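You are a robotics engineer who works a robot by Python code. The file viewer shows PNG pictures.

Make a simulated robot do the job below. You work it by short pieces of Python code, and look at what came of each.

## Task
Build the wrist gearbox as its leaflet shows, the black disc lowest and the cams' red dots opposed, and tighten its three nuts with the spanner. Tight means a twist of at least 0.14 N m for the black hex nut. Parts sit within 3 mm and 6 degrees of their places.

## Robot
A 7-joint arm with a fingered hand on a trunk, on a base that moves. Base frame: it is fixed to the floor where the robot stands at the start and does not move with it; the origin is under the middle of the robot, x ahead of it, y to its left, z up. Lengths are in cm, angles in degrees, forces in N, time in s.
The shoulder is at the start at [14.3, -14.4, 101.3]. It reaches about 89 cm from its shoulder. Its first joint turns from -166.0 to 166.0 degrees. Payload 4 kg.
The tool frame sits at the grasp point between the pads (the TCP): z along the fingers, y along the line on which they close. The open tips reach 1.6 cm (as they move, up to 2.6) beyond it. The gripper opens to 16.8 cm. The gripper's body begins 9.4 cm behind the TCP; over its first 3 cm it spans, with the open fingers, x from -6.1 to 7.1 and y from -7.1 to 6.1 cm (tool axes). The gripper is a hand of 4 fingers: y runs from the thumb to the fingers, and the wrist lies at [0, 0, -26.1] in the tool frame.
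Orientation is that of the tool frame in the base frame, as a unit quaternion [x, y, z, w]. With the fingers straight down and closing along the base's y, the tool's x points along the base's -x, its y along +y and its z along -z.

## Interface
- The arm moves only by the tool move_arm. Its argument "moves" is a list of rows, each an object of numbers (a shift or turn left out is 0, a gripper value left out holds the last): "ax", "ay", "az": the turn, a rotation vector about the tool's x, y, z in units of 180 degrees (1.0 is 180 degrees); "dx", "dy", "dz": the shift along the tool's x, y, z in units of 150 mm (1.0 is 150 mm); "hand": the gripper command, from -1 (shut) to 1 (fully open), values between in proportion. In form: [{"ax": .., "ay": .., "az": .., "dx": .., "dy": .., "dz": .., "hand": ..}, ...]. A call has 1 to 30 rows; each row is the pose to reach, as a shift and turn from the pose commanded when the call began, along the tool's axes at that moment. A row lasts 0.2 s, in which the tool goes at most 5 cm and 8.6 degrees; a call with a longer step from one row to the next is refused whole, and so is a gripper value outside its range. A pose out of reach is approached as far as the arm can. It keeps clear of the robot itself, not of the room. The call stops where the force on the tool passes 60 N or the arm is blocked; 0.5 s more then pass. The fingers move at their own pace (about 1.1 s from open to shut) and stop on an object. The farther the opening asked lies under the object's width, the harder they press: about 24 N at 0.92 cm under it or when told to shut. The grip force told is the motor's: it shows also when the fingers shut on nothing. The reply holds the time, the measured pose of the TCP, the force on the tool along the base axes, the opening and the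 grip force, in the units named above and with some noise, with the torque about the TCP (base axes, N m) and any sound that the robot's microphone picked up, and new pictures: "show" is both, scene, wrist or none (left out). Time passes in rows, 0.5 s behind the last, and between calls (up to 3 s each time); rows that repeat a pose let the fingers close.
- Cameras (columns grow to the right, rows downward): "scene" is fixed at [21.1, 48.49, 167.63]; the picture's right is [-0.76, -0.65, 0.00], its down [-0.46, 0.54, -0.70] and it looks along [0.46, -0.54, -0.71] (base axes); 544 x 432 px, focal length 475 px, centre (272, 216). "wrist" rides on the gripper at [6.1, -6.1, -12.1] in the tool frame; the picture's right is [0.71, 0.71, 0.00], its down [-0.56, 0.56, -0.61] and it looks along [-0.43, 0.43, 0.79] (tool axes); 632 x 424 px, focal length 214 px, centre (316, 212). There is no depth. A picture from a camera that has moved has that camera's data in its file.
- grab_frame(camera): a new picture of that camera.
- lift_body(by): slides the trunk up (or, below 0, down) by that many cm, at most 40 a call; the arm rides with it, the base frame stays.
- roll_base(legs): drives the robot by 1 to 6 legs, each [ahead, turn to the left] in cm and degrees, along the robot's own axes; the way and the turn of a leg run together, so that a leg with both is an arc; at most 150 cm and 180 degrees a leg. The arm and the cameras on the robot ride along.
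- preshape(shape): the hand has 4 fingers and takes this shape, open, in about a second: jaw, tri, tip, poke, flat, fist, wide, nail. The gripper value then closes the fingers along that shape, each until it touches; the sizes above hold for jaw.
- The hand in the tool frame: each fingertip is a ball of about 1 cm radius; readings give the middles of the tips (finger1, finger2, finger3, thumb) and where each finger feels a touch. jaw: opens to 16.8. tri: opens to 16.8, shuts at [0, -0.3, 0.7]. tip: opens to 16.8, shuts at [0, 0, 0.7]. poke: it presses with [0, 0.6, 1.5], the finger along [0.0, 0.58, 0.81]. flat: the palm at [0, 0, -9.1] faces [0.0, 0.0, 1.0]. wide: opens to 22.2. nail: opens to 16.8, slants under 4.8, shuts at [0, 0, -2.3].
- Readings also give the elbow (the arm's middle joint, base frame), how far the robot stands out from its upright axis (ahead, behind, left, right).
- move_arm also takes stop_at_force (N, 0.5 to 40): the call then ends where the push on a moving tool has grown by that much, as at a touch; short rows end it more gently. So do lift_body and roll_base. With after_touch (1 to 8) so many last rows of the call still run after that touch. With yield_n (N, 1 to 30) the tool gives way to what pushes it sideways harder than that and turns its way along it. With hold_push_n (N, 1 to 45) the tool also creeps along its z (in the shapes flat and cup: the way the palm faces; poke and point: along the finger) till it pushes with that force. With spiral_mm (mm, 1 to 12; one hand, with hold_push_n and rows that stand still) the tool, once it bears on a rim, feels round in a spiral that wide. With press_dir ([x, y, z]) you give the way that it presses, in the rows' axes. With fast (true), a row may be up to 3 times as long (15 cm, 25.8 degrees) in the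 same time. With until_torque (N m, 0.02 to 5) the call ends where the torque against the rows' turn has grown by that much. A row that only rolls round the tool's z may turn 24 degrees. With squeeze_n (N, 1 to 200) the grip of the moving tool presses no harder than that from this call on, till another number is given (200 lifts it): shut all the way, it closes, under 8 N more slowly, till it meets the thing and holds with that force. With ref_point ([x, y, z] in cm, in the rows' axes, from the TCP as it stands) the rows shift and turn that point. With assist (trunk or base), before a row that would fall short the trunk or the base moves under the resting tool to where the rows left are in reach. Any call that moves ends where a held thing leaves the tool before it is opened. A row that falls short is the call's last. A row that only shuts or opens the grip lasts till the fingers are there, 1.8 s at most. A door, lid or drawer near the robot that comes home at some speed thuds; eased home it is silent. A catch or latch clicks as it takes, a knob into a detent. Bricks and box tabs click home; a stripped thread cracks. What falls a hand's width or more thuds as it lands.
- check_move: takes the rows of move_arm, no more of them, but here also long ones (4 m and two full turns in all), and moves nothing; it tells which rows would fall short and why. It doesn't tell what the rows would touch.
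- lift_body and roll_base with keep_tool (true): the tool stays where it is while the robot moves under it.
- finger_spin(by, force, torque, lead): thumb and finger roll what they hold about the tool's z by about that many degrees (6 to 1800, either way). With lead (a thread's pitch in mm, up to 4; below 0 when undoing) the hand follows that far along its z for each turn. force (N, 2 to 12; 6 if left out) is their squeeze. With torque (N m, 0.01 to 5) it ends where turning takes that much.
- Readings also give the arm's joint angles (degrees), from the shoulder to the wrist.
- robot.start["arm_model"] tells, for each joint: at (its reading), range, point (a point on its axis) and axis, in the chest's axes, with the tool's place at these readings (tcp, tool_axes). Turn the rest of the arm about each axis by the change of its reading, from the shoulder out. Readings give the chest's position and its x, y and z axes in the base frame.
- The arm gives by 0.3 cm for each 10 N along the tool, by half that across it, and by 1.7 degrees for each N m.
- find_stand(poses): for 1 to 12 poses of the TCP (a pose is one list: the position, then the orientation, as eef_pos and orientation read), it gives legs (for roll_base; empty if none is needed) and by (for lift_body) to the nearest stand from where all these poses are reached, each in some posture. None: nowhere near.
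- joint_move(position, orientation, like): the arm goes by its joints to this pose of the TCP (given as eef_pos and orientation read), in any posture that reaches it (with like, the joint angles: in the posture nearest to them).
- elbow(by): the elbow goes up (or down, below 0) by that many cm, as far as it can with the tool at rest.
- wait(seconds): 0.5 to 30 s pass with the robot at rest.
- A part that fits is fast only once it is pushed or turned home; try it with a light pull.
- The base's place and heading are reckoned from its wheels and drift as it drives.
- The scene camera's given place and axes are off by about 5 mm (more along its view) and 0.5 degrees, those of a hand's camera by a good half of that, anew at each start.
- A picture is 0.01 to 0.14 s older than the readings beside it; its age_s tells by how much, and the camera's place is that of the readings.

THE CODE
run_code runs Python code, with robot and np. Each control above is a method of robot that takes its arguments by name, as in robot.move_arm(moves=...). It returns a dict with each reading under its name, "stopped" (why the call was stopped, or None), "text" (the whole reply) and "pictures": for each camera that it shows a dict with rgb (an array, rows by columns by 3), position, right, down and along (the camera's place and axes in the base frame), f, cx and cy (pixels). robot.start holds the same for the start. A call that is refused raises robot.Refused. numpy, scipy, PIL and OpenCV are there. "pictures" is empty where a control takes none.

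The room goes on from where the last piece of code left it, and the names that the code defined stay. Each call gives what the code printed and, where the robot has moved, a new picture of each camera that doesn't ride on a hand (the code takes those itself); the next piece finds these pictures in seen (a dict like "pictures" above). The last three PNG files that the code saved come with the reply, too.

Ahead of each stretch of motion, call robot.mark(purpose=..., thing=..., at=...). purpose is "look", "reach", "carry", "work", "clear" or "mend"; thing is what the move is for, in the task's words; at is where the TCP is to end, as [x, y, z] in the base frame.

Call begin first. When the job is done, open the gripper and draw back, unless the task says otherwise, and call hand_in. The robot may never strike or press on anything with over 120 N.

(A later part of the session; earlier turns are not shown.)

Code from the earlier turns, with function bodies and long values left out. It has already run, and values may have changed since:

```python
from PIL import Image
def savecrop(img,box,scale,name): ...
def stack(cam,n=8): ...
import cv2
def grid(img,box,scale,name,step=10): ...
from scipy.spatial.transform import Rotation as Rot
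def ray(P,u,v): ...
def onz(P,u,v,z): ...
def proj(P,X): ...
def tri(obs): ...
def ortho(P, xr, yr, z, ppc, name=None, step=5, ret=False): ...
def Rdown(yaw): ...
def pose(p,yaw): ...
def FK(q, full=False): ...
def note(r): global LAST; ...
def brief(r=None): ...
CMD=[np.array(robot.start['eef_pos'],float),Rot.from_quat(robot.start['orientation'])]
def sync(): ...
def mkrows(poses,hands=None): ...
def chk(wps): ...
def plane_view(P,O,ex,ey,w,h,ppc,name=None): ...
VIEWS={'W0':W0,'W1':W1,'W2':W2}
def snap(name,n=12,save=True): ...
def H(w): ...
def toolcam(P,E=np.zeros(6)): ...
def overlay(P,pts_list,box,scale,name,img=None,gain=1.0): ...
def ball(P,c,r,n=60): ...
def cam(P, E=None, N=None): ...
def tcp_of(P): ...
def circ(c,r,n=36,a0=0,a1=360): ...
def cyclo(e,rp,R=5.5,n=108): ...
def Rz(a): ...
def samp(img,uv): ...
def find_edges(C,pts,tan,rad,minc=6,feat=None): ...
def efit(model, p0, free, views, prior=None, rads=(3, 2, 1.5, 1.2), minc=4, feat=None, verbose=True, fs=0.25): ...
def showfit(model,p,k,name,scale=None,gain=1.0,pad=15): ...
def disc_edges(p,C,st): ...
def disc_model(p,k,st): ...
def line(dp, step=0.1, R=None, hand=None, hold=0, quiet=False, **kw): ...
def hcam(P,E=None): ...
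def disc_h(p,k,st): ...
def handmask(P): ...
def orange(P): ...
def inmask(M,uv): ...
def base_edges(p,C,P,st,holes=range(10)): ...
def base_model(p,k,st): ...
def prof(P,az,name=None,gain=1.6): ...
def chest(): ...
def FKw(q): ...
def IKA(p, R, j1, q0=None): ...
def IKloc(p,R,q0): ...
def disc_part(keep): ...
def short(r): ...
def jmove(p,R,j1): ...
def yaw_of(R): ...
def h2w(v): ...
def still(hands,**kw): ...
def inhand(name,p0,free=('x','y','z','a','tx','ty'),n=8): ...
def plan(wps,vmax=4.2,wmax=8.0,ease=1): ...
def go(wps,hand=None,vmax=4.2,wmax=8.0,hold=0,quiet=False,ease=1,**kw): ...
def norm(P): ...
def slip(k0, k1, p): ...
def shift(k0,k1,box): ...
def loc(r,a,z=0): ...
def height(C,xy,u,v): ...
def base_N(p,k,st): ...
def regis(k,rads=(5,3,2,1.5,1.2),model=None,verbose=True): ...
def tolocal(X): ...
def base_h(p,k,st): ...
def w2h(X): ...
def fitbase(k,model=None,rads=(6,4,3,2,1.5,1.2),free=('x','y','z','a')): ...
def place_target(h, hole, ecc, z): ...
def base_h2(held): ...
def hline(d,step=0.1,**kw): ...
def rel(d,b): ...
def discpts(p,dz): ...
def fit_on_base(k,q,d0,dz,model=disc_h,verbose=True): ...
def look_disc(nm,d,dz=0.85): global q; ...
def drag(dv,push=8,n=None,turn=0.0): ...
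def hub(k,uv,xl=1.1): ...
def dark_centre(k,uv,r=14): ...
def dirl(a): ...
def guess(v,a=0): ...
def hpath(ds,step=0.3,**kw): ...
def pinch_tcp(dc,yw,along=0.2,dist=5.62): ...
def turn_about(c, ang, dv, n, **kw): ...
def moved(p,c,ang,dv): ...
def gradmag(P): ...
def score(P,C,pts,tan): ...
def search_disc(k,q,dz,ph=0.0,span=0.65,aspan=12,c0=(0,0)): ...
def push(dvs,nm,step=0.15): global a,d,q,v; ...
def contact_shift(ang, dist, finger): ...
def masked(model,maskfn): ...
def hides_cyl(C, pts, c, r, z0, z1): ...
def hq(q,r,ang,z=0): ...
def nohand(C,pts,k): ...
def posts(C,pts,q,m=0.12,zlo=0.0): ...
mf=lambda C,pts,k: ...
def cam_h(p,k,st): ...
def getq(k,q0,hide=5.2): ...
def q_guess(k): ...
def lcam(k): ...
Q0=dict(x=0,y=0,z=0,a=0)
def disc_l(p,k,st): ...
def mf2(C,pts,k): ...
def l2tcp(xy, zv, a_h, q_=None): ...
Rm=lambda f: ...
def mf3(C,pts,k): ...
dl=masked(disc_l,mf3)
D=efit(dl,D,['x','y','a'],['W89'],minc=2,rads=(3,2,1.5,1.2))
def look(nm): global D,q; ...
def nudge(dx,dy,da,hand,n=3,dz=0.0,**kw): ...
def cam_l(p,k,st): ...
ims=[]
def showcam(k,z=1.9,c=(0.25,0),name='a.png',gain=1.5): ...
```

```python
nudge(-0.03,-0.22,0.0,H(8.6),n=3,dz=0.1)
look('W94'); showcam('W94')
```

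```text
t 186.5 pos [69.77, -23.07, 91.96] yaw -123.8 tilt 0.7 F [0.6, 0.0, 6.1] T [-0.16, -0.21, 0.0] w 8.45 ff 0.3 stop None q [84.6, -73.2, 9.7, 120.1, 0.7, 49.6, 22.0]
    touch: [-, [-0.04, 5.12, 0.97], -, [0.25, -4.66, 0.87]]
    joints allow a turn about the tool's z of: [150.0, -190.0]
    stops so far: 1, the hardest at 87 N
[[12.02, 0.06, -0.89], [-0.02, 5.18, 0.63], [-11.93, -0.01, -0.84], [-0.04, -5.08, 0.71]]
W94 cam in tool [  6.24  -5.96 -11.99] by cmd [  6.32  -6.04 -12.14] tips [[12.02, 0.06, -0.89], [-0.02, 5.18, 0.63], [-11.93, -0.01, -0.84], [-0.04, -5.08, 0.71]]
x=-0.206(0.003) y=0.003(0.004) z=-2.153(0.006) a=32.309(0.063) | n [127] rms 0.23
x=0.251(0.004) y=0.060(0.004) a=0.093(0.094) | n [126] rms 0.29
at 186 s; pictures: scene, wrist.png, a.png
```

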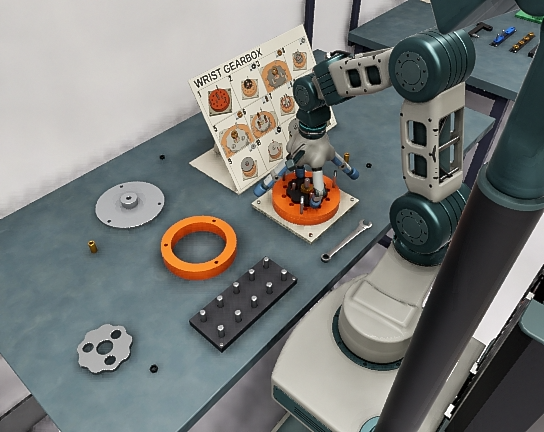

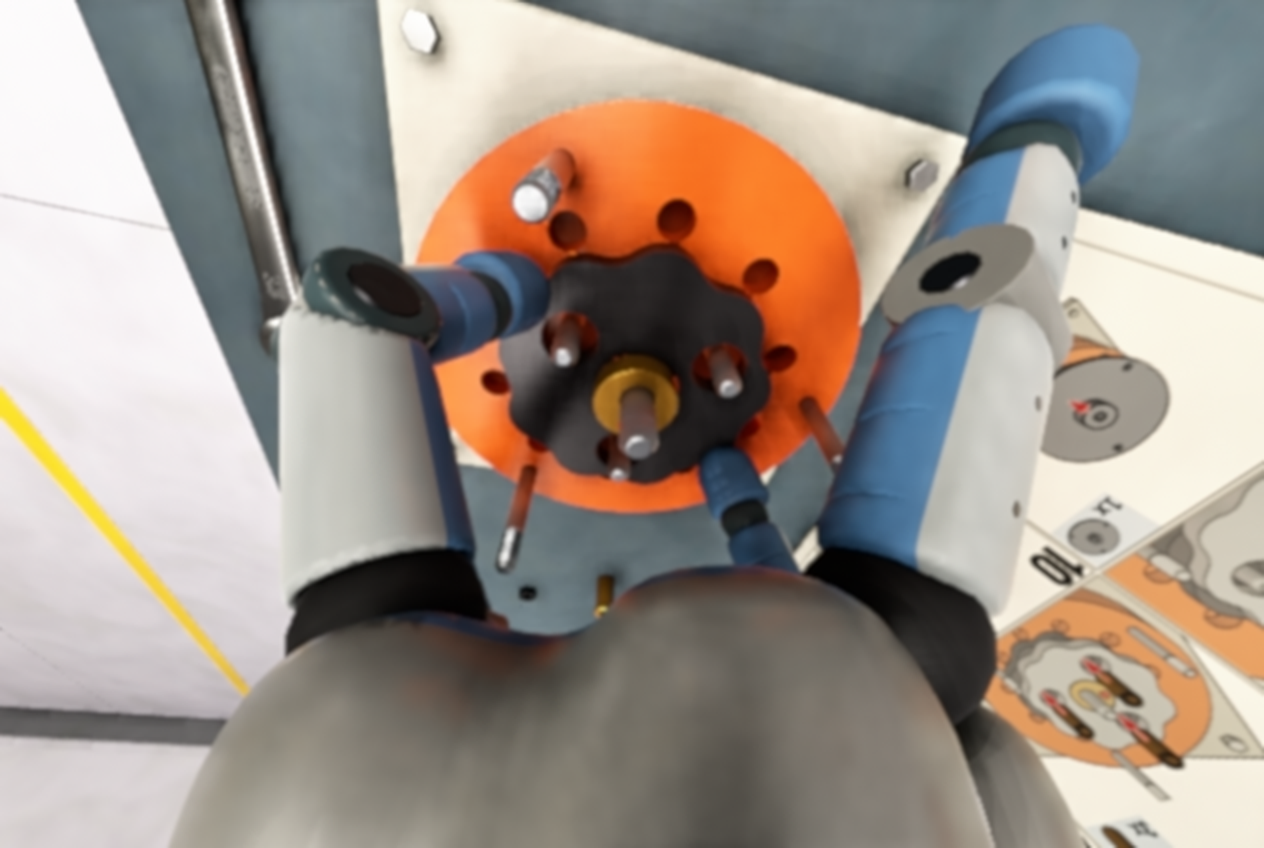

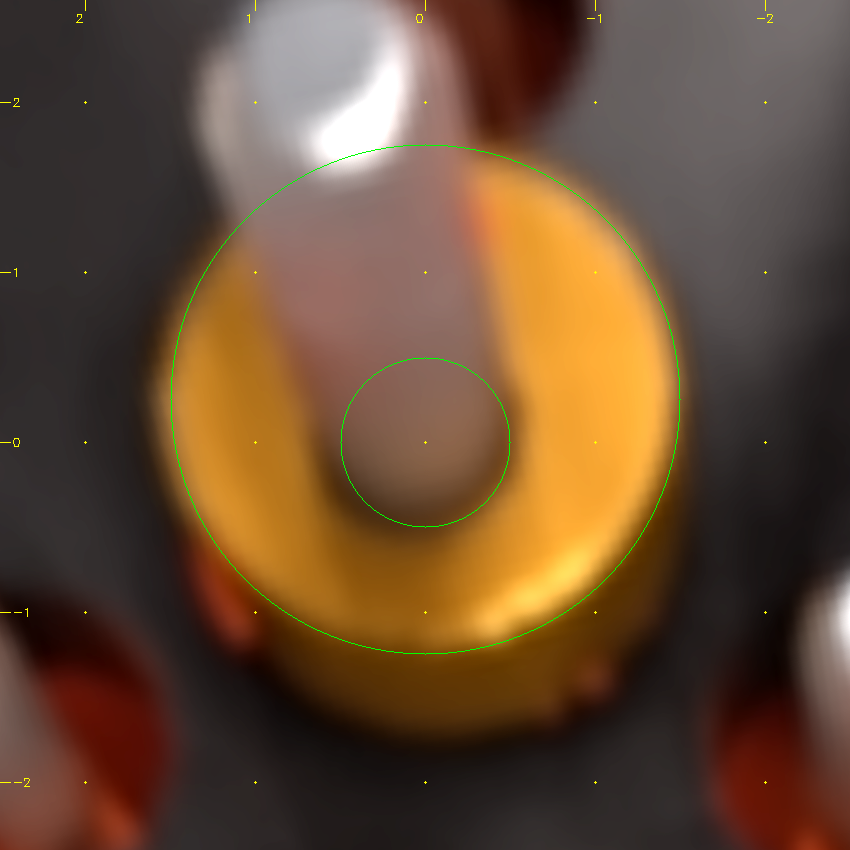

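```python
T,R1=l2tcp((0.1,0.03),-1.85-2.75,0.0); print(T,yaw_of(R1),CMD[0])
robot.mark(purpose='work',thing='first cam',at=list(map(float,T-[0,0,1.75])))
p0=CMD[0].copy(); R0=CMD[1]; Rm=lambda f: R0*Rot.from_rotvec((R0.inv()*R1).as_rotvec()*f)
poses=[(p0+[0,0,0.8],R0),(p0+[0,0,2.0],R0),(T+[0,0,0.1],R0),(T+[0,0,0.1],R0),(T+[0,0,0.1],R0),(T,Rm(0.25)),(T,Rm(0.5)),(T,Rm(0.75)),(T,R1),(T,R1)]
hs=[H(8.6),H(8.6),H(8),H(4),H(1.5),H(1.2),H(1.2),H(1.2),H(1.2),H(1.2)]
r=note(robot.move_arm(moves=mkrows(poses,hs),squeeze_n=8)); CMD[0],CMD[1]=poses[-1]; brief(r); print(r['fingertips'])
look('W95'); showcam('W95')
```

```text
[ 69.76 -23.03  94.17] -91.92321787399497 [ 69.62 -23.1   91.72]
t 187.5 pos [69.68, -23.12, 93.13] yaw -123.8 tilt 0.4 F [-1.0, -0.1, -0.1] T [0.02, -0.03, 0.01] w 7.19 ff 7.3 stop stopped in row 3: the held thing left the tool; the commanded pose is now the measured one q [84.0, -72.4, 8.2, 119.4, 0.6, 52.2, 21.9]
    touch: [-, -, -, [0.07, -3.51, 0.59]]
    joints allow a turn about the tool's z of: [150.0, -190.0]
    stops so far: 1, the hardest at 87 N
    stopped in row 3: the held thing left the tool; the commanded pose is now the measured one
[[11.98, 0.02, -1.06], [0.01, 4.17, 0.46], [-12.15, -0.06, -1.01], [0.05, -4.43, 0.54]]
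W95 cam in tool [  6.14  -6.1  -12.11] by cmd [  8.42  -2.03 -11.02] tips [[11.98, 0.02, -1.06], [0.01, 4.17, 0.46], [-12.15, -0.06, -1.01], [0.05, -4.43, 0.54]]
x=-0.234(0.003) y=0.121(0.003) z=-3.315(0.007) a=-3.695(0.053) | n [154] rms 0.23
x=0.180(0.004) y=0.176(0.005) a=-4.114(0.126) | n [88] rms 0.26
at 188 s; pictures: scene, wrist.png, a.png
```

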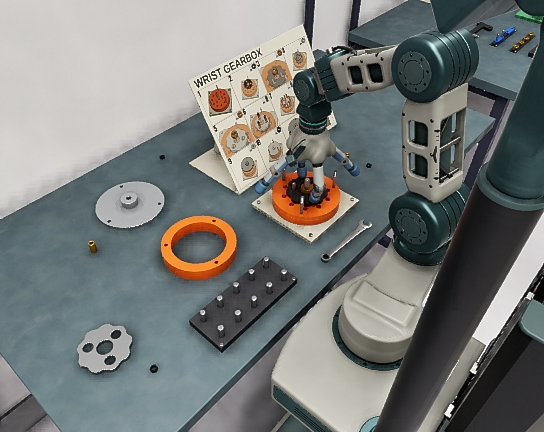

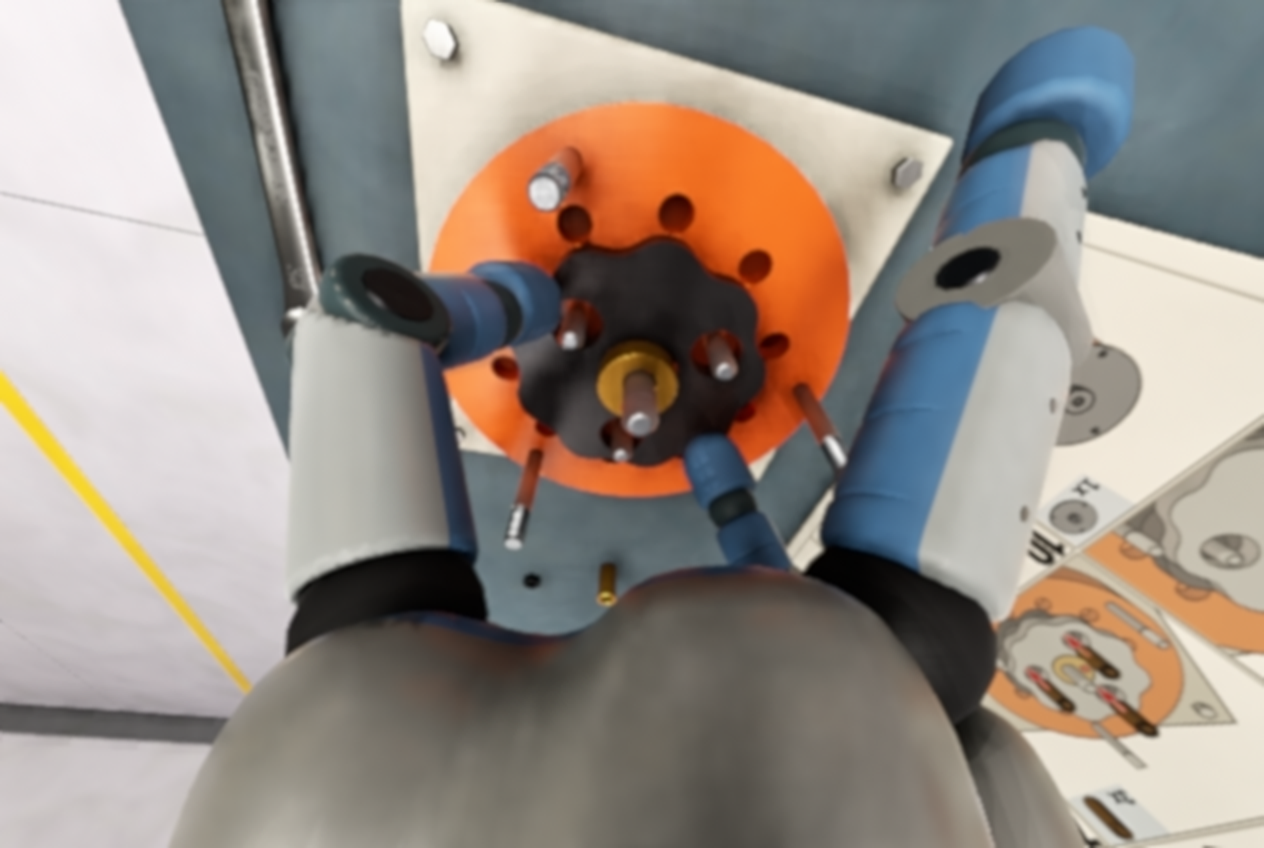

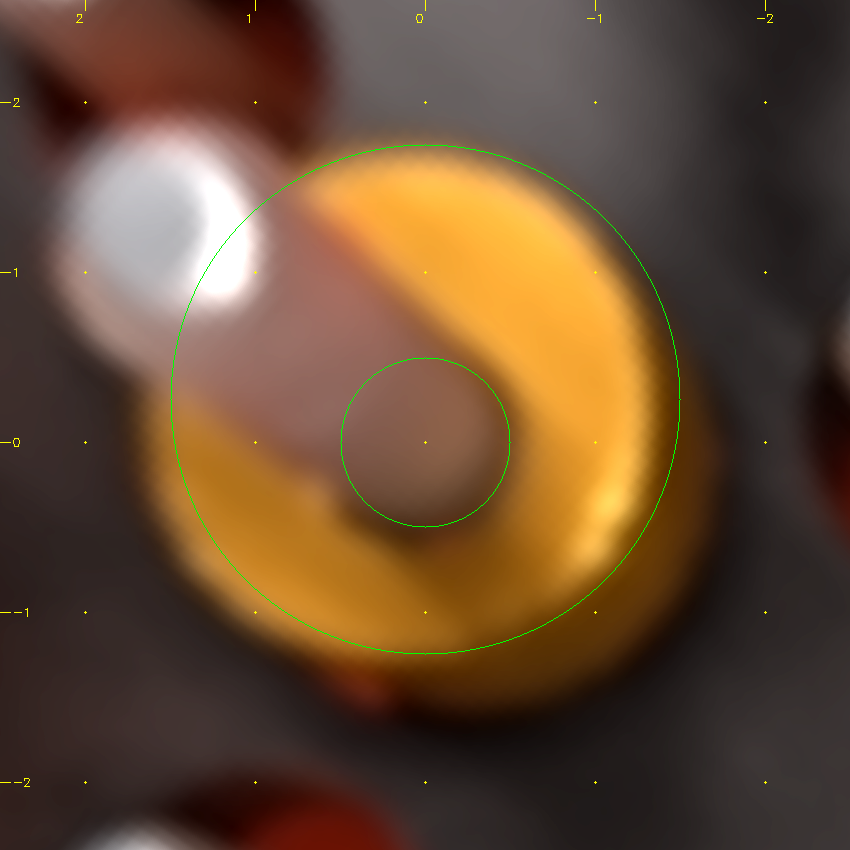

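```python
sync(); VIEWS['W95']['cmd']=(CMD[0].copy(),CMD[1])
q=getq('W95',q_guess('W95')); D=efit(dl,dict(D,x=0.25,y=0.06,a=0.1),['x','y','a'],['W95'],minc=2,rads=(3,2,1.5,1.2))
def run(poses,hs=None,quiet=False,**kw):
    r=note(robot.move_arm(moves=mkrows(poses,hs),**kw))
    if r['stopped'] or short(r): sync(); quiet=False
    else: CMD[0],CMD[1]=np.array(poses[-1][0],float),poses[-1][1]
    if not quiet: brief(r); print('   tips',r['fingertips'])
    return r
T,R1=l2tcp((0.1,0.03),-1.85-2.8,0.0); print(T,yaw_of(R1),CMD[0])
p0=CMD[0].copy(); R0=CMD[1]; Rm=lambda f: R0*Rot.from_rotvec((R0.inv()*R1).as_rotvec()*f)
poses=[(p0+[0,0,0.5],R0),(T,R0),(T,R0),(T,R0),(T,Rm(0.25)),(T,Rm(0.5)),(T,Rm(0.75)),(T,R1),(T,R1)]
hs=[H(8.2),H(8.2),H(4),H(1.5),H(1.3),H(1.3),H(1.3),H(1.3),H(1.3)]
run(poses,hs,squeeze_n=8)
look('W96'); showcam('W96')
```

```text
x=-0.235(0.003) y=0.121(0.004) z=-3.317(0.007) a=32.274(0.059) | n [142] rms 0.24
x=0.245(0.004) y=0.043(0.004) a=0.046(0.097) | n [121] rms 0.26
[ 69.94 -23.09  94.46] -91.52008160541953 [ 69.68 -23.12  93.13]
t 192.8 pos [70.11, -22.98, 94.5] yaw -91.5 tilt 0.3 F [-0.9, -0.8, 0.8] T [-0.02, 0.01, 0.02] w 1.93 ff 3.5 stop None q [84.0, -72.3, 7.2, 117.7, 0.1, 54.8, -10.1]
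    touch: [-, [0.18, 0.52, 0.36], -, [0.19, -0.75, 0.57]]
    joints allow a turn about the tool's z of: [180.0, -160.0]
    stops so far: 1, the hardest at 87 N
   tips [[10.27, -0.03, 0.24], [0.06, 1.38, 0.37], [-9.79, -0.04, 0.5], [-0.04, -1.6, 0.47]]
W96 cam in tool [  6.15  -6.16 -11.96] by cmd [  6.28  -6.04 -11.97] tips [[10.27, -0.03, 0.24], [0.06, 1.38, 0.37], [-9.79, -0.04, 0.5], [-0.04, -1.6, 0.47]]
x=-0.122(0.003) y=-0.062(0.003) z=-4.623(0.008) a=-0.057(0.056) | n [150] rms 0.24
x=0.235(0.004) y=0.045(0.004) a=-0.076(0.101) | n [113] rms 0.26
at 193 s; pictures: scene, wrist.png, a.png
```

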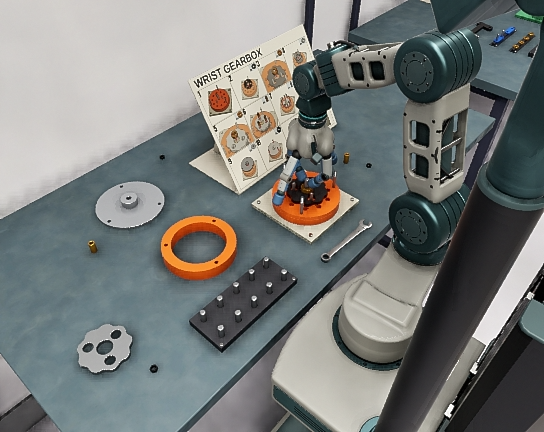

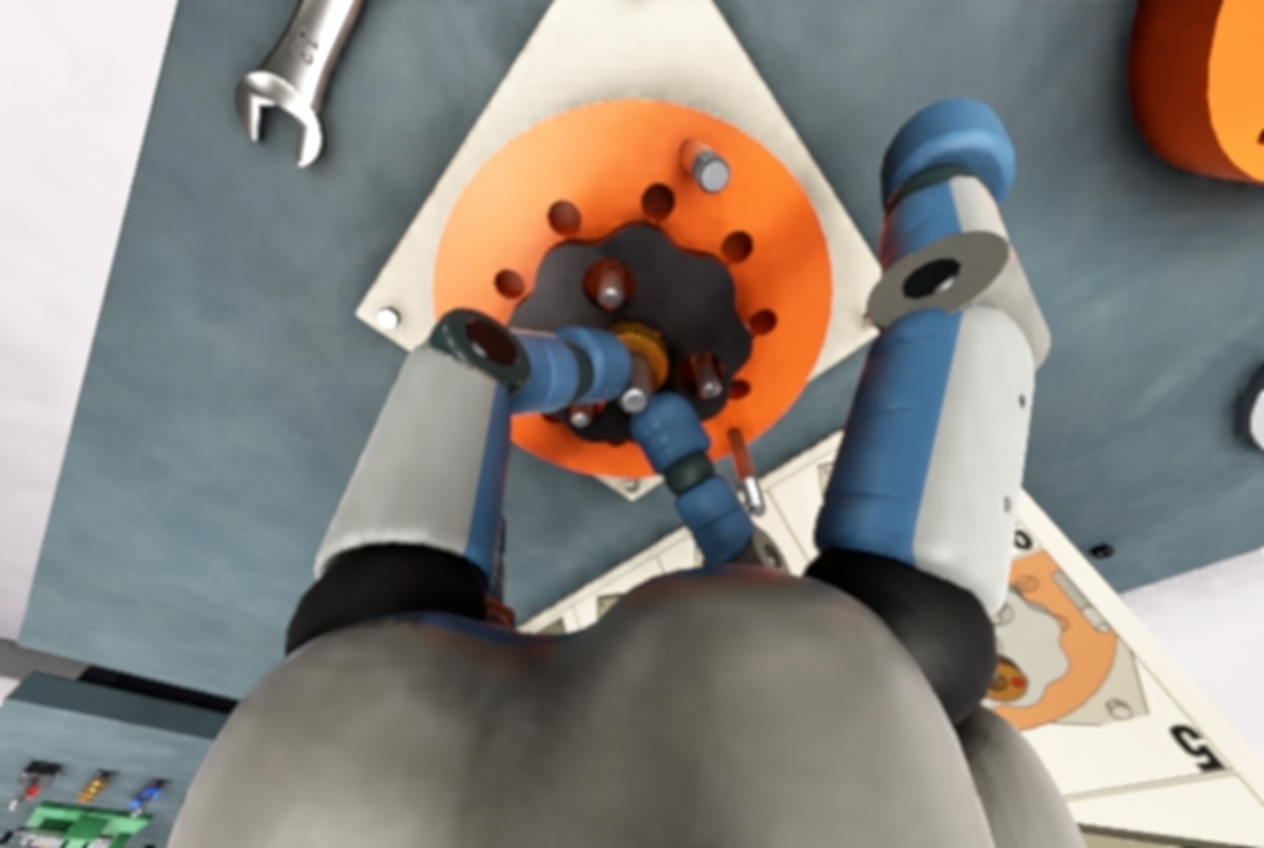

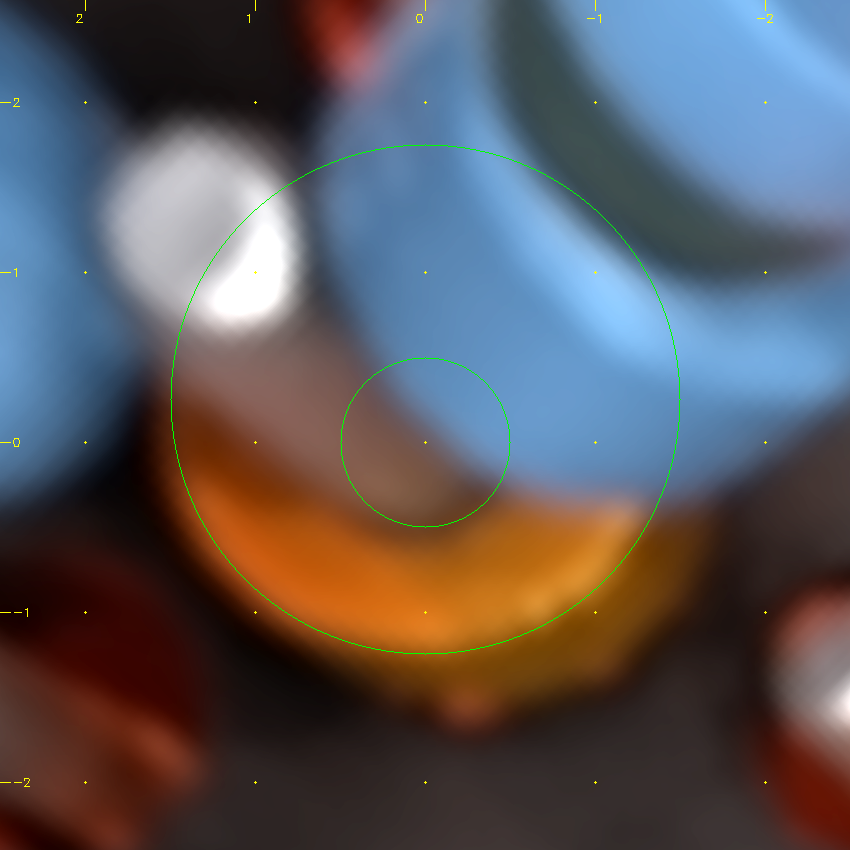

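```python
p0=CMD[0].copy(); R0=CMD[1]
run([(p0,R0),(p0+[0,0,-0.2],R0),(p0+[0,0,-0.5],R0),(p0+[0,0,-0.7],R0)],[H(1.8)]*4,squeeze_n=2)
r=still([H(1.8)]*8,hold_push_n=4); print(r['fingertips']); sync()
look('W97'); showcam('W97')
```

```text
t 194.0 pos [70.04, -23.14, 94.07] yaw -91.5 tilt 0.3 F [0.3, -0.3, 0.3] T [0.01, -0.04, 0.02] w 1.84 ff 0.1 stop stopped in row 4: the held thing left the tool; the commanded pose is now the measured one q [84.0, -72.2, 7.6, 118.2, 0.1, 54.0, -10.1]
    joints allow a turn about the tool's z of: [190.0, -160.0]
    stops so far: 1, the hardest at 87 N
    stopped in row 4: the held thing left the tool; the commanded pose is now the measured one
   tips [[12.37, 0.03, -1.22], [0.0, 1.73, 0.49], [-12.43, -0.06, -1.19], [0.03, -1.89, 0.69]]
t 195.8 pos [69.9, -23.13, 93.49] yaw -91.8 tilt 0.2 F [-0.3, -0.8, 3.0] T [0.02, 0.06, 0.0] w 1.84 ff 0.1 stop None q [84.0, -72.1, 8.3, 118.7, 0.2, 52.8, -10.2]
    mean force: [-0.27, -0.08, 1.11]
    touch: [-, -, -, [0.05, -1.58, 1.48]]
    joints allow a turn about the tool's z of: [190.0, -160.0]
    stops so far: 1, the hardest at 87 N
[[12.45, 0.0, -1.26], [0.0, 1.73, 0.49], [-12.43, -0.06, -1.19], [0.03, -1.79, 0.67]]
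W97 cam in tool [  6.15  -6.01 -11.95] by cmd [  6.15  -6.01 -11.95] tips [[12.45, 0.0, -1.26], [0.0, 1.73, 0.49], [-12.43, -0.06, -1.19], [0.03, -1.79, 0.67]]
x=-0.183(0.003) y=0.043(0.003) z=-3.585(0.008) a=0.061(0.053) | n [148] rms 0.26
x=0.237(0.004) y=0.049(0.004) a=0.104(0.103) | n [119] rms 0.29
at 196 s; pictures: scene, wrist.png, a.png
```

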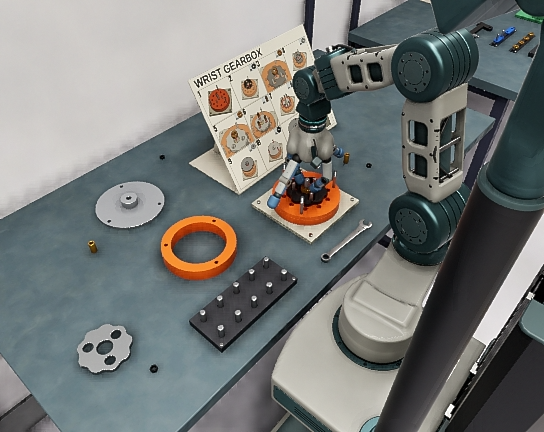

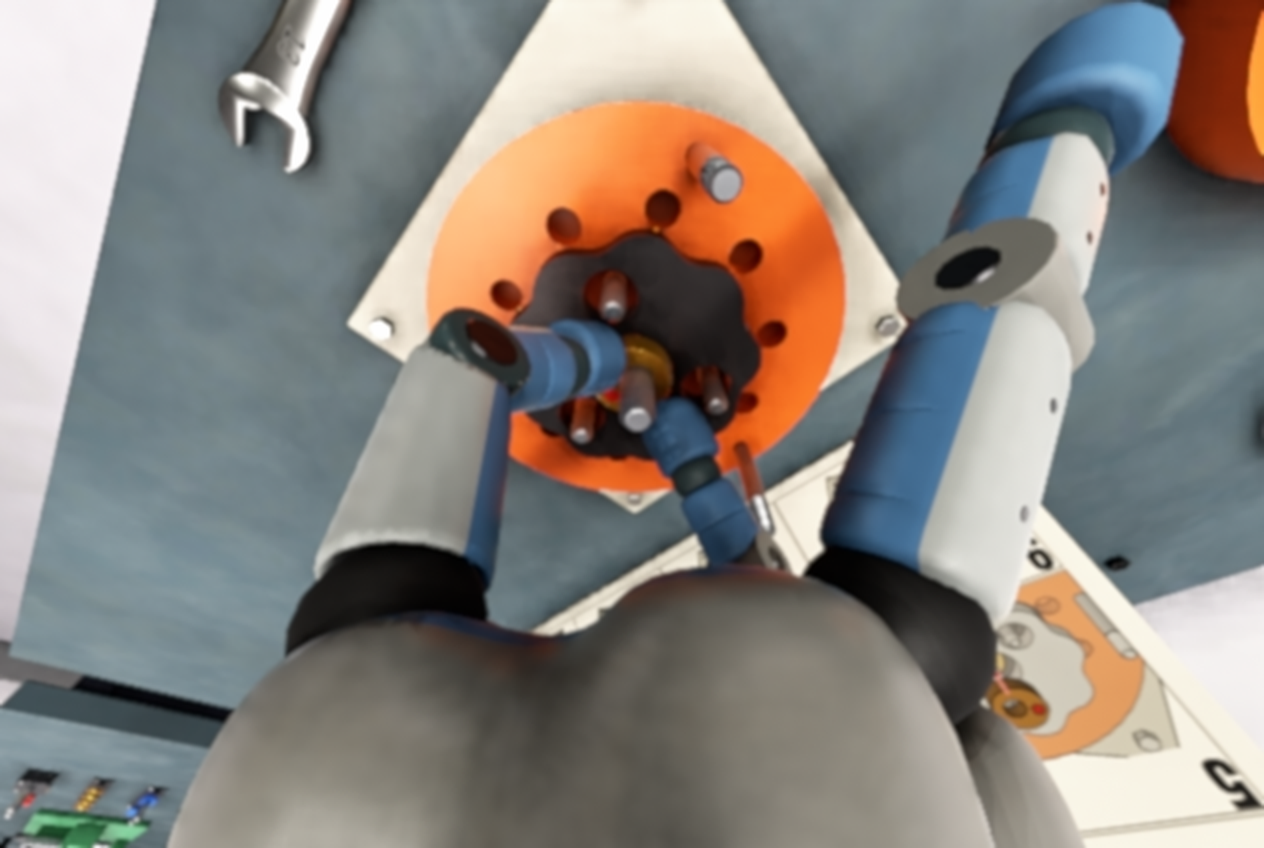

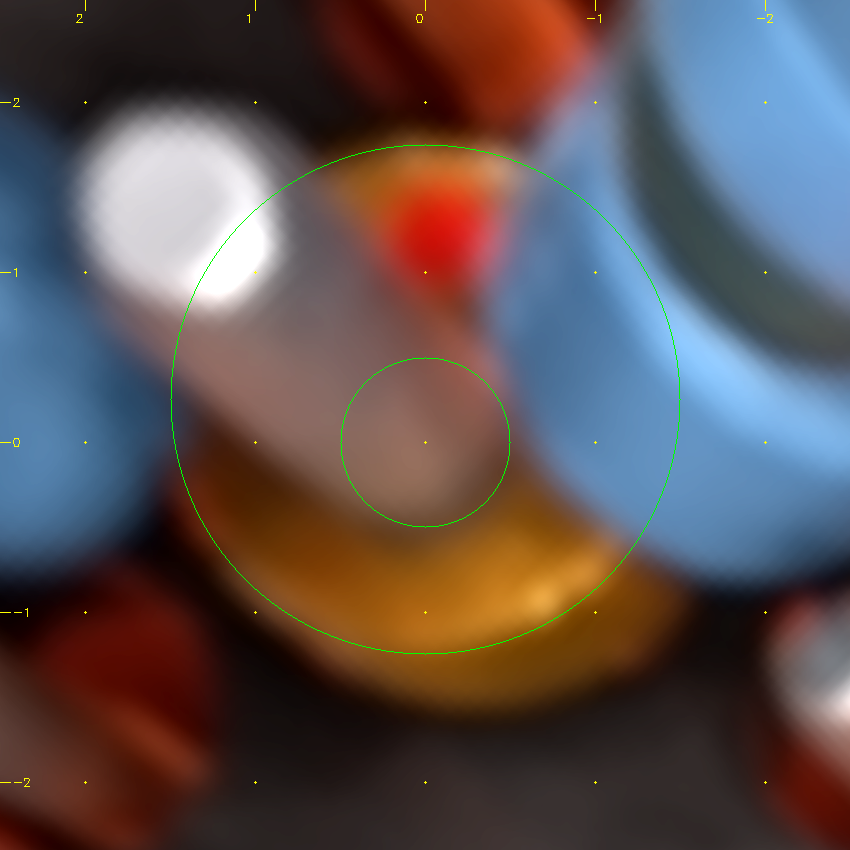

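```python
def lpath(ds,hand,**kw):
    M=Rz(yaw_of(CMD[1])+q['a']); p0,R0=CMD[0].copy(),CMD[1]
    poses=[(p0+M@np.array([x[0],x[1],x[2] if len(x)>2 else 0.]),Rot.from_euler('z',x[3] if len(x)>3 else 0,degrees=True)*R0) for x in ds]
    r=run(poses,[hand]*len(poses),**kw)
    if 'hold_push_n' in kw: sync()
    return r
lpath([(0.02,0.08),(0.04,0.16),(0.07,0.24),(0.1,0.3),(0.12,0.35),(0.12,0.35)],H(1.8),hold_push_n=3)
look('W98'); showcam('W98')
```

```text
t 197.5 pos [70.18, -23.12, 93.46] yaw -91.8 tilt 0.1 F [-1.6, -0.2, 4.5] T [0.0, 0.12, -0.02] w 1.83 ff 0.1 stop None q [83.6, -71.6, 8.7, 118.0, 0.2, 53.3, -10.3]
    touch: [-, -, -, [0.06, -1.81, 1.51]]
    joints allow a turn about the tool's z of: [190.0, -160.0]
    stops so far: 1, the hardest at 87 N
   tips [[12.45, 0.0, -1.26], [0.0, 1.73, 0.49], [-12.43, -0.06, -1.19], [0.03, -1.79, 0.67]]
W98 cam in tool [  6.15  -6.19 -11.95] by cmd [  6.15  -6.19 -11.95] tips [[12.45, 0.0, -1.26], [0.0, 1.73, 0.49], [-12.43, -0.06, -1.19], [0.03, -1.79, 0.67]]
x=-0.246(0.003) y=-0.207(0.003) z=-3.683(0.007) a=0.055(0.054) | n [150] rms 0.25
x=0.238(0.004) y=0.041(0.004) a=-0.015(0.097) | n [113] rms 0.26
at 198 s; pictures: scene, wrist.png, a.png
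```

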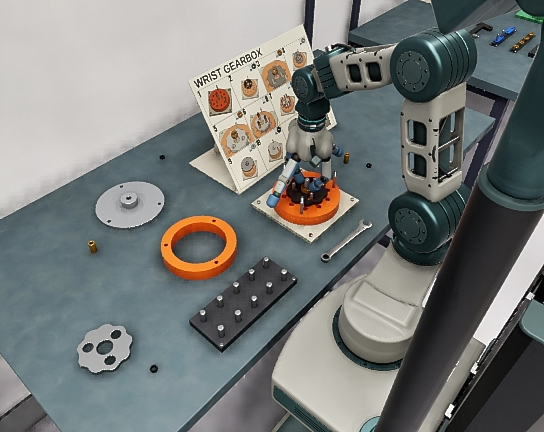

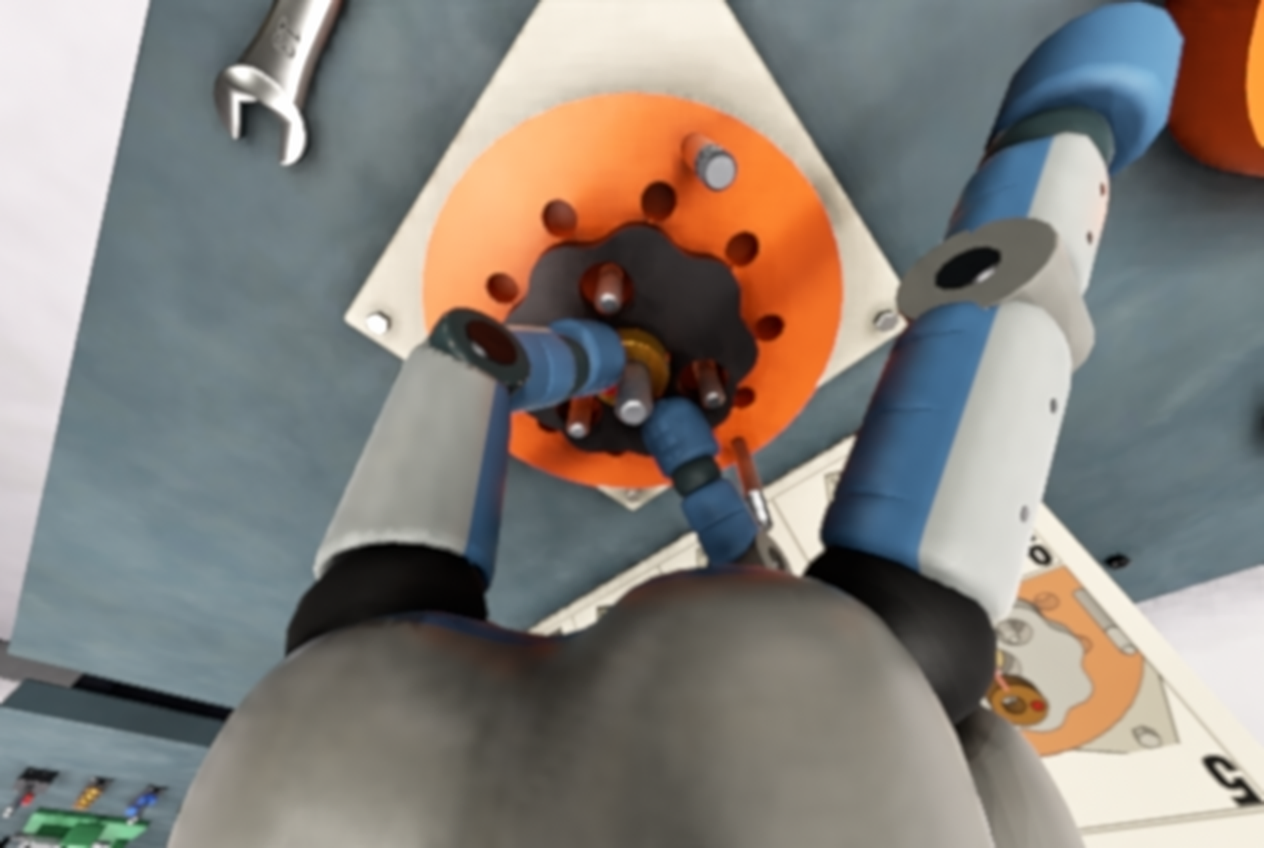

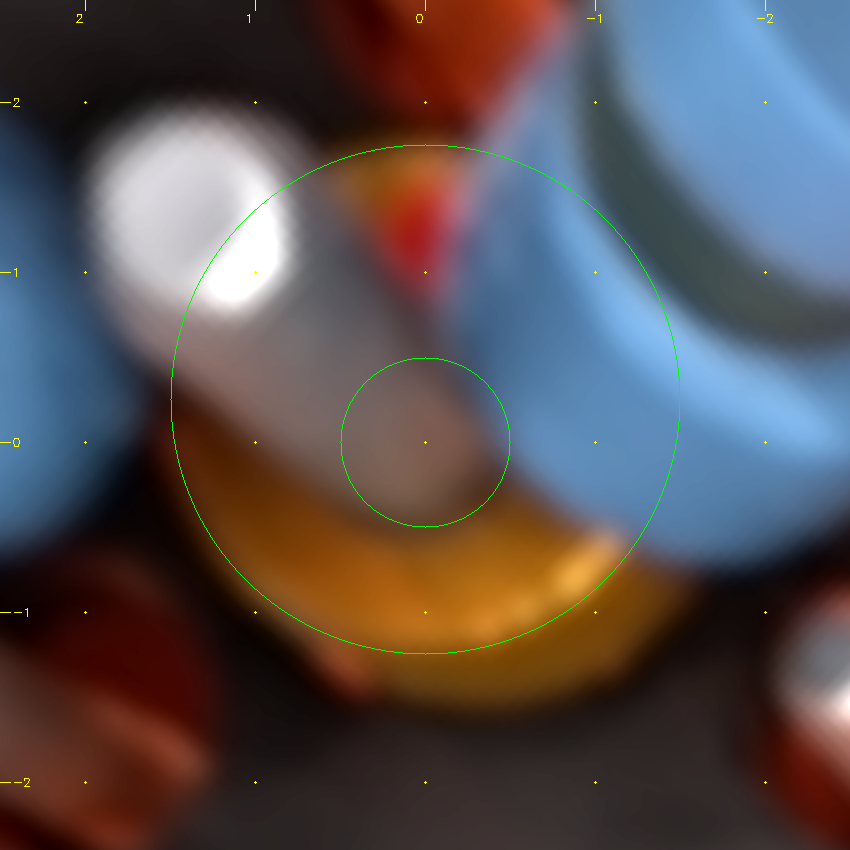

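```python
# cam on the bench: size and eccentricity
def camtab(p,k,st):
    C=hcam(VIEWS[k]); c=np.array([p['x'],p['y'],p['z']])
    pts,tan,nn=circ((0,0,0),p['r'],48); h=circ(Rz(p['a'])@np.array([-p['e'],0,0]),p['rh'],24); dt=circ(Rz(p['a'])@np.array([p['rd'],0,0]),p['rr'],16)
    if st is None:
        v=C['position']-(pts+c); v/=np.linalg.norm(v,axis=1)[:,None]; st=(nn*v).sum(1)>0
    pts=pts.copy(); pts[st,2]-=p['th']
    return C,np.vstack([pts,h[0],dt[0]])+c,np.vstack([tan,h[1],dt[1]]),np.ones(88,bool),st
ct=masked(camtab,nohand)
for k,x,y,a_ in [('W79',-0.2,-0.1,0),('W80',-0.17,-0.06,30),('W81',0,-0.04,30),('W82',0.08,-0.08,30),('W83',-0.1,0,8)]:
    z=86.92-VIEWS[k]['rd']['eef_pos'][2]
    p_=efit(ct,dict(x=x,y=y,z=z,r=1.5,th=0.9,e=0.25,rh=0.55,rd=0.93,rr=0.33,a=a_),['x','y','r','th','e','rh','rd','rr','a'],[k],minc=3,rads=(3,2,1.5,1.2))
cl=masked(cam_l,lambda C,pts,k: nohand(C,pts,k)&~posts(C,pts,Q0,zlo=1.9))
for ks in (['W88','W89','W90'],['W92','W93','W94'],['W95','W96'],['W97'],['W98']):
    print(ks); p_=efit(cl,dict(x=0.25,y=0,z=1.95,r=1.52,th=0.9,tx=0,ty=0),['x','y','r'] if len(ks)>1 else ['x','y'],ks,minc=3,rads=(3,2,1.5,1.2))
print(); p_=efit(cl,dict(x=0.25,y=0,z=1.95,r=1.52,th=0.9,tx=0,ty=0),['x','y','r','th'],['W92','W93','W94'],minc=3,rads=(3,2,1.5,1.2))
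showfit(cl,p_,'W93','a.png',gain=2)
```

```text
x=-0.142(0.010) y=-0.092(0.006) r=1.510(0.008) th=0.770(0.042) e=0.266(0.013) rh=0.565(0.006) rd=0.969(0.016) rr=0.298(0.008) a=-0.050(0.598) | n [78] rms 0.17
x=-0.196(0.013) y=-0.067(0.011) r=1.483(0.012) th=0.823(0.060) e=0.266(0.018) rh=0.565(0.006) rd=0.961(0.020) rr=0.285(0.008) a=30.482(0.599) | n [75] rms 0.18
x=-0.068(0.009) y=-0.086(0.008) r=1.488(0.008) th=0.831(0.034) e=0.246(0.014) rh=0.578(0.006) rd=0.949(0.015) rr=0.282(0.006) a=29.770(0.494) | n [79] rms 0.16
x=0.058(0.010) y=-0.067(0.008) r=1.494(0.008) th=0.873(0.035) e=0.272(0.014) rh=0.589(0.006) rd=0.952(0.015) rr=0.285(0.006) a=29.960(0.490) | n [78] rms 0.17
x=-0.126(0.010) y=-0.025(0.006) r=1.492(0.007) th=0.800(0.039) e=0.259(0.013) rh=0.570(0.006) rd=0.953(0.015) rr=0.292(0.007) a=8.233(0.560) | n [75] rms 0.14
['W88', 'W89', 'W90']
x=0.247(0.004) y=-0.010(0.004) r=1.509(0.003) | n [35, 37, 40] rms 0.21
['W92', 'W93', 'W94']
x=0.223(0.004) y=0.013(0.004) r=1.501(0.003) | n [35, 38, 38] rms 0.23
['W95', 'W96']
x=0.222(0.007) y=0.009(0.006) r=1.504(0.005) | n [35, 17] rms 0.20
['W97']
x=0.220(0.008) y=0.016(0.016) | n [21] rms 0.22
['W98']
x=0.230(0.008) y=0.015(0.011) | n [20] rms 0.17

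x=0.207(0.010) y=0.010(0.004) r=1.509(0.005) th=0.843(0.031) | n [35, 37, 39] rms 0.23
at 198 s; pictures: a.png
```

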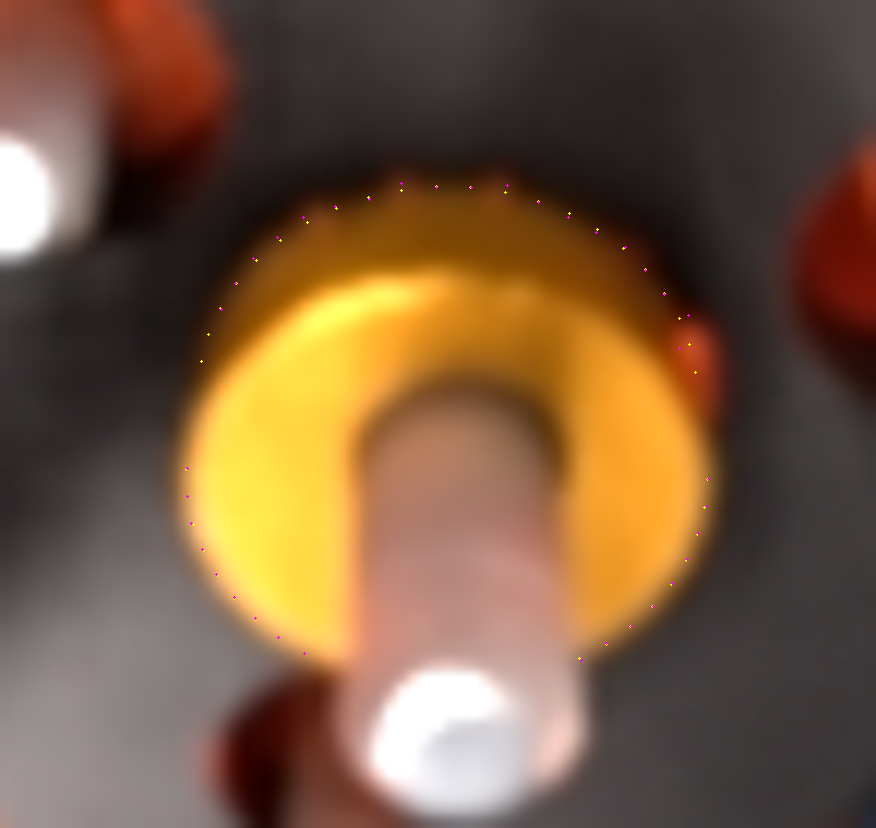

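```python
lpath([(0.05,0.0),(0.1,0.0),(0.15,0.0),(0.2,0.0),(0.25,0.0),(0.25,0.0)],H(1.8),hold_push_n=3)
look('W99'); showcam('W99')
p_=efit(cl,dict(x=0.25,y=0,z=1.95,r=1.505,th=0.9,tx=0,ty=0),['x','y'],['W99'],minc=3,rads=(3,2,1.5,1.2))
```

```text
t 198.9 pos [70.22, -23.33, 93.38] yaw -91.6 tilt 0.3 F [-1.3, 1.0, 2.3] T [0.02, 0.1, -0.02] w 1.87 ff 0.1 stop None q [83.7, -71.3, 8.8, 117.8, 0.1, 53.3, -10.7]
    touch: [-, -, -, [0.06, -1.87, 1.64]]
    joints allow a turn about the tool's z of: [190.0, -160.0]
    stops so far: 1, the hardest at 87 N
   tips [[12.45, 0.0, -1.26], [0.0, 1.73, 0.49], [-12.43, -0.06, -1.19], [0.03, -1.79, 0.67]]
W99 cam in tool [  6.11  -6.2  -12.12] by cmd [  6.11  -6.2  -12.12] tips [[12.45, 0.0, -1.26], [0.0, 1.73, 0.49], [-12.43, -0.06, -1.19], [0.03, -1.79, 0.67]]
x=-0.465(0.003) y=-0.273(0.003) z=-3.711(0.007) a=0.030(0.054) | n [155] rms 0.24
x=0.237(0.004) y=0.044(0.004) a=-0.083(0.095) | n [114] rms 0.25
x=0.224(0.007) y=0.029(0.011) | n [23] rms 0.23
at 199 s; pictures: scene, wrist.png, a.png
```

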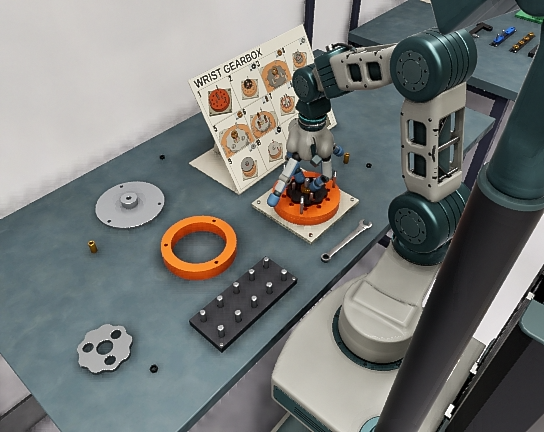

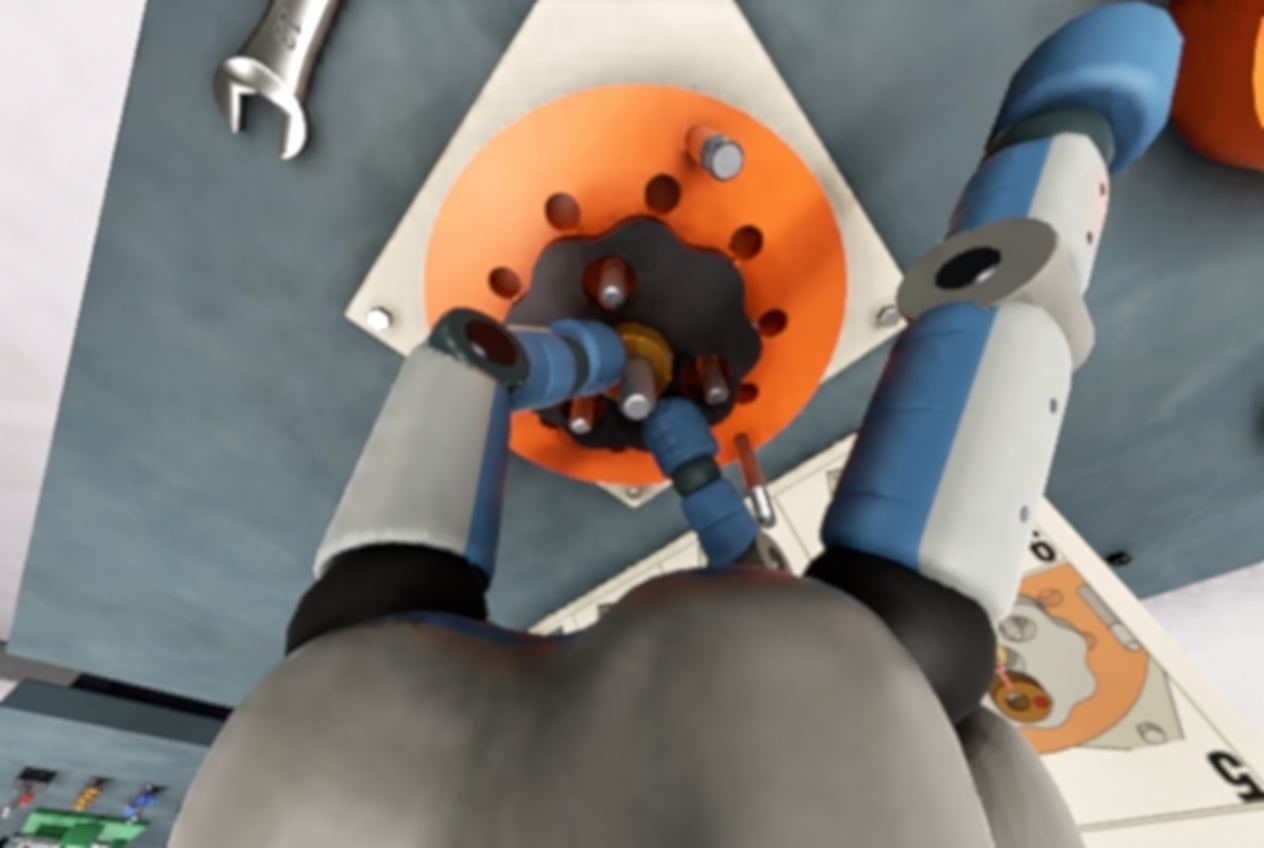

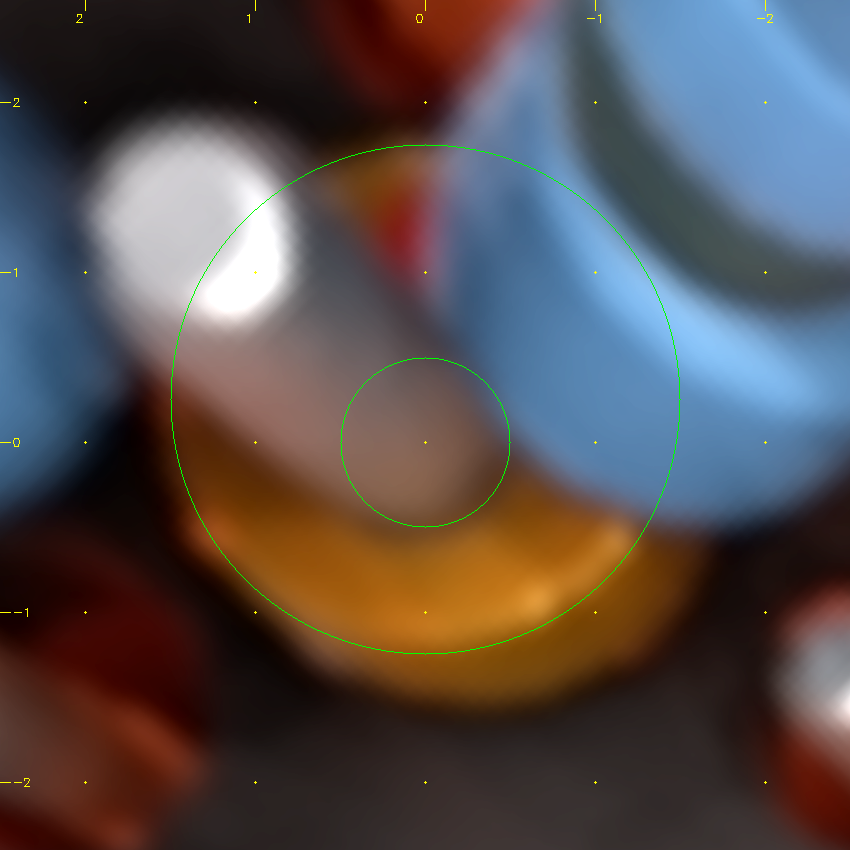

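```python
lpath([(0,0,0.3),(-0.1,-0.1,0.5),(-0.25,-0.22,0.5)],H(1.8))
look('W100'); showcam('W100')
p_=efit(cl,dict(x=0.25,y=0,z=1.95,r=1.505,th=0.9,tx=0,ty=0),['x','y'],['W100'],minc=3,rads=(3,2,1.5,1.2))
```

```text
t 199.8 pos [70.07, -23.19, 93.91] yaw -91.6 tilt 0.4 F [0.7, -0.3, -0.1] T [-0.02, 0.0, 0.01] w 1.86 ff 0.0 stop None q [83.6, -71.6, 7.7, 118.2, 0.2, 53.8, -10.3]
    joints allow a turn about the tool's z of: [190.0, -160.0]
    stops so far: 1, the hardest at 87 N
   tips [[12.45, 0.0, -1.26], [0.0, 1.73, 0.49], [-12.43, -0.06, -1.19], [0.03, -1.79, 0.67]]
W100 cam in tool [  6.26  -5.96 -12.09] by cmd [  6.16  -5.91 -12.1 ] tips [[12.45, 0.0, -1.26], [0.0, 1.73, 0.49], [-12.43, -0.06, -1.19], [0.03, -1.79, 0.67]]
x=-0.247(0.003) y=-0.135(0.003) z=-4.135(0.008) a=0.039(0.055) | n [151] rms 0.24
x=0.234(0.004) y=0.041(0.004) a=0.063(0.099) | n [119] rms 0.28
x=0.203(0.009) y=0.055(0.012) | n [21] rms 0.25
at 200 s; pictures: scene, wrist.png, a.png
```

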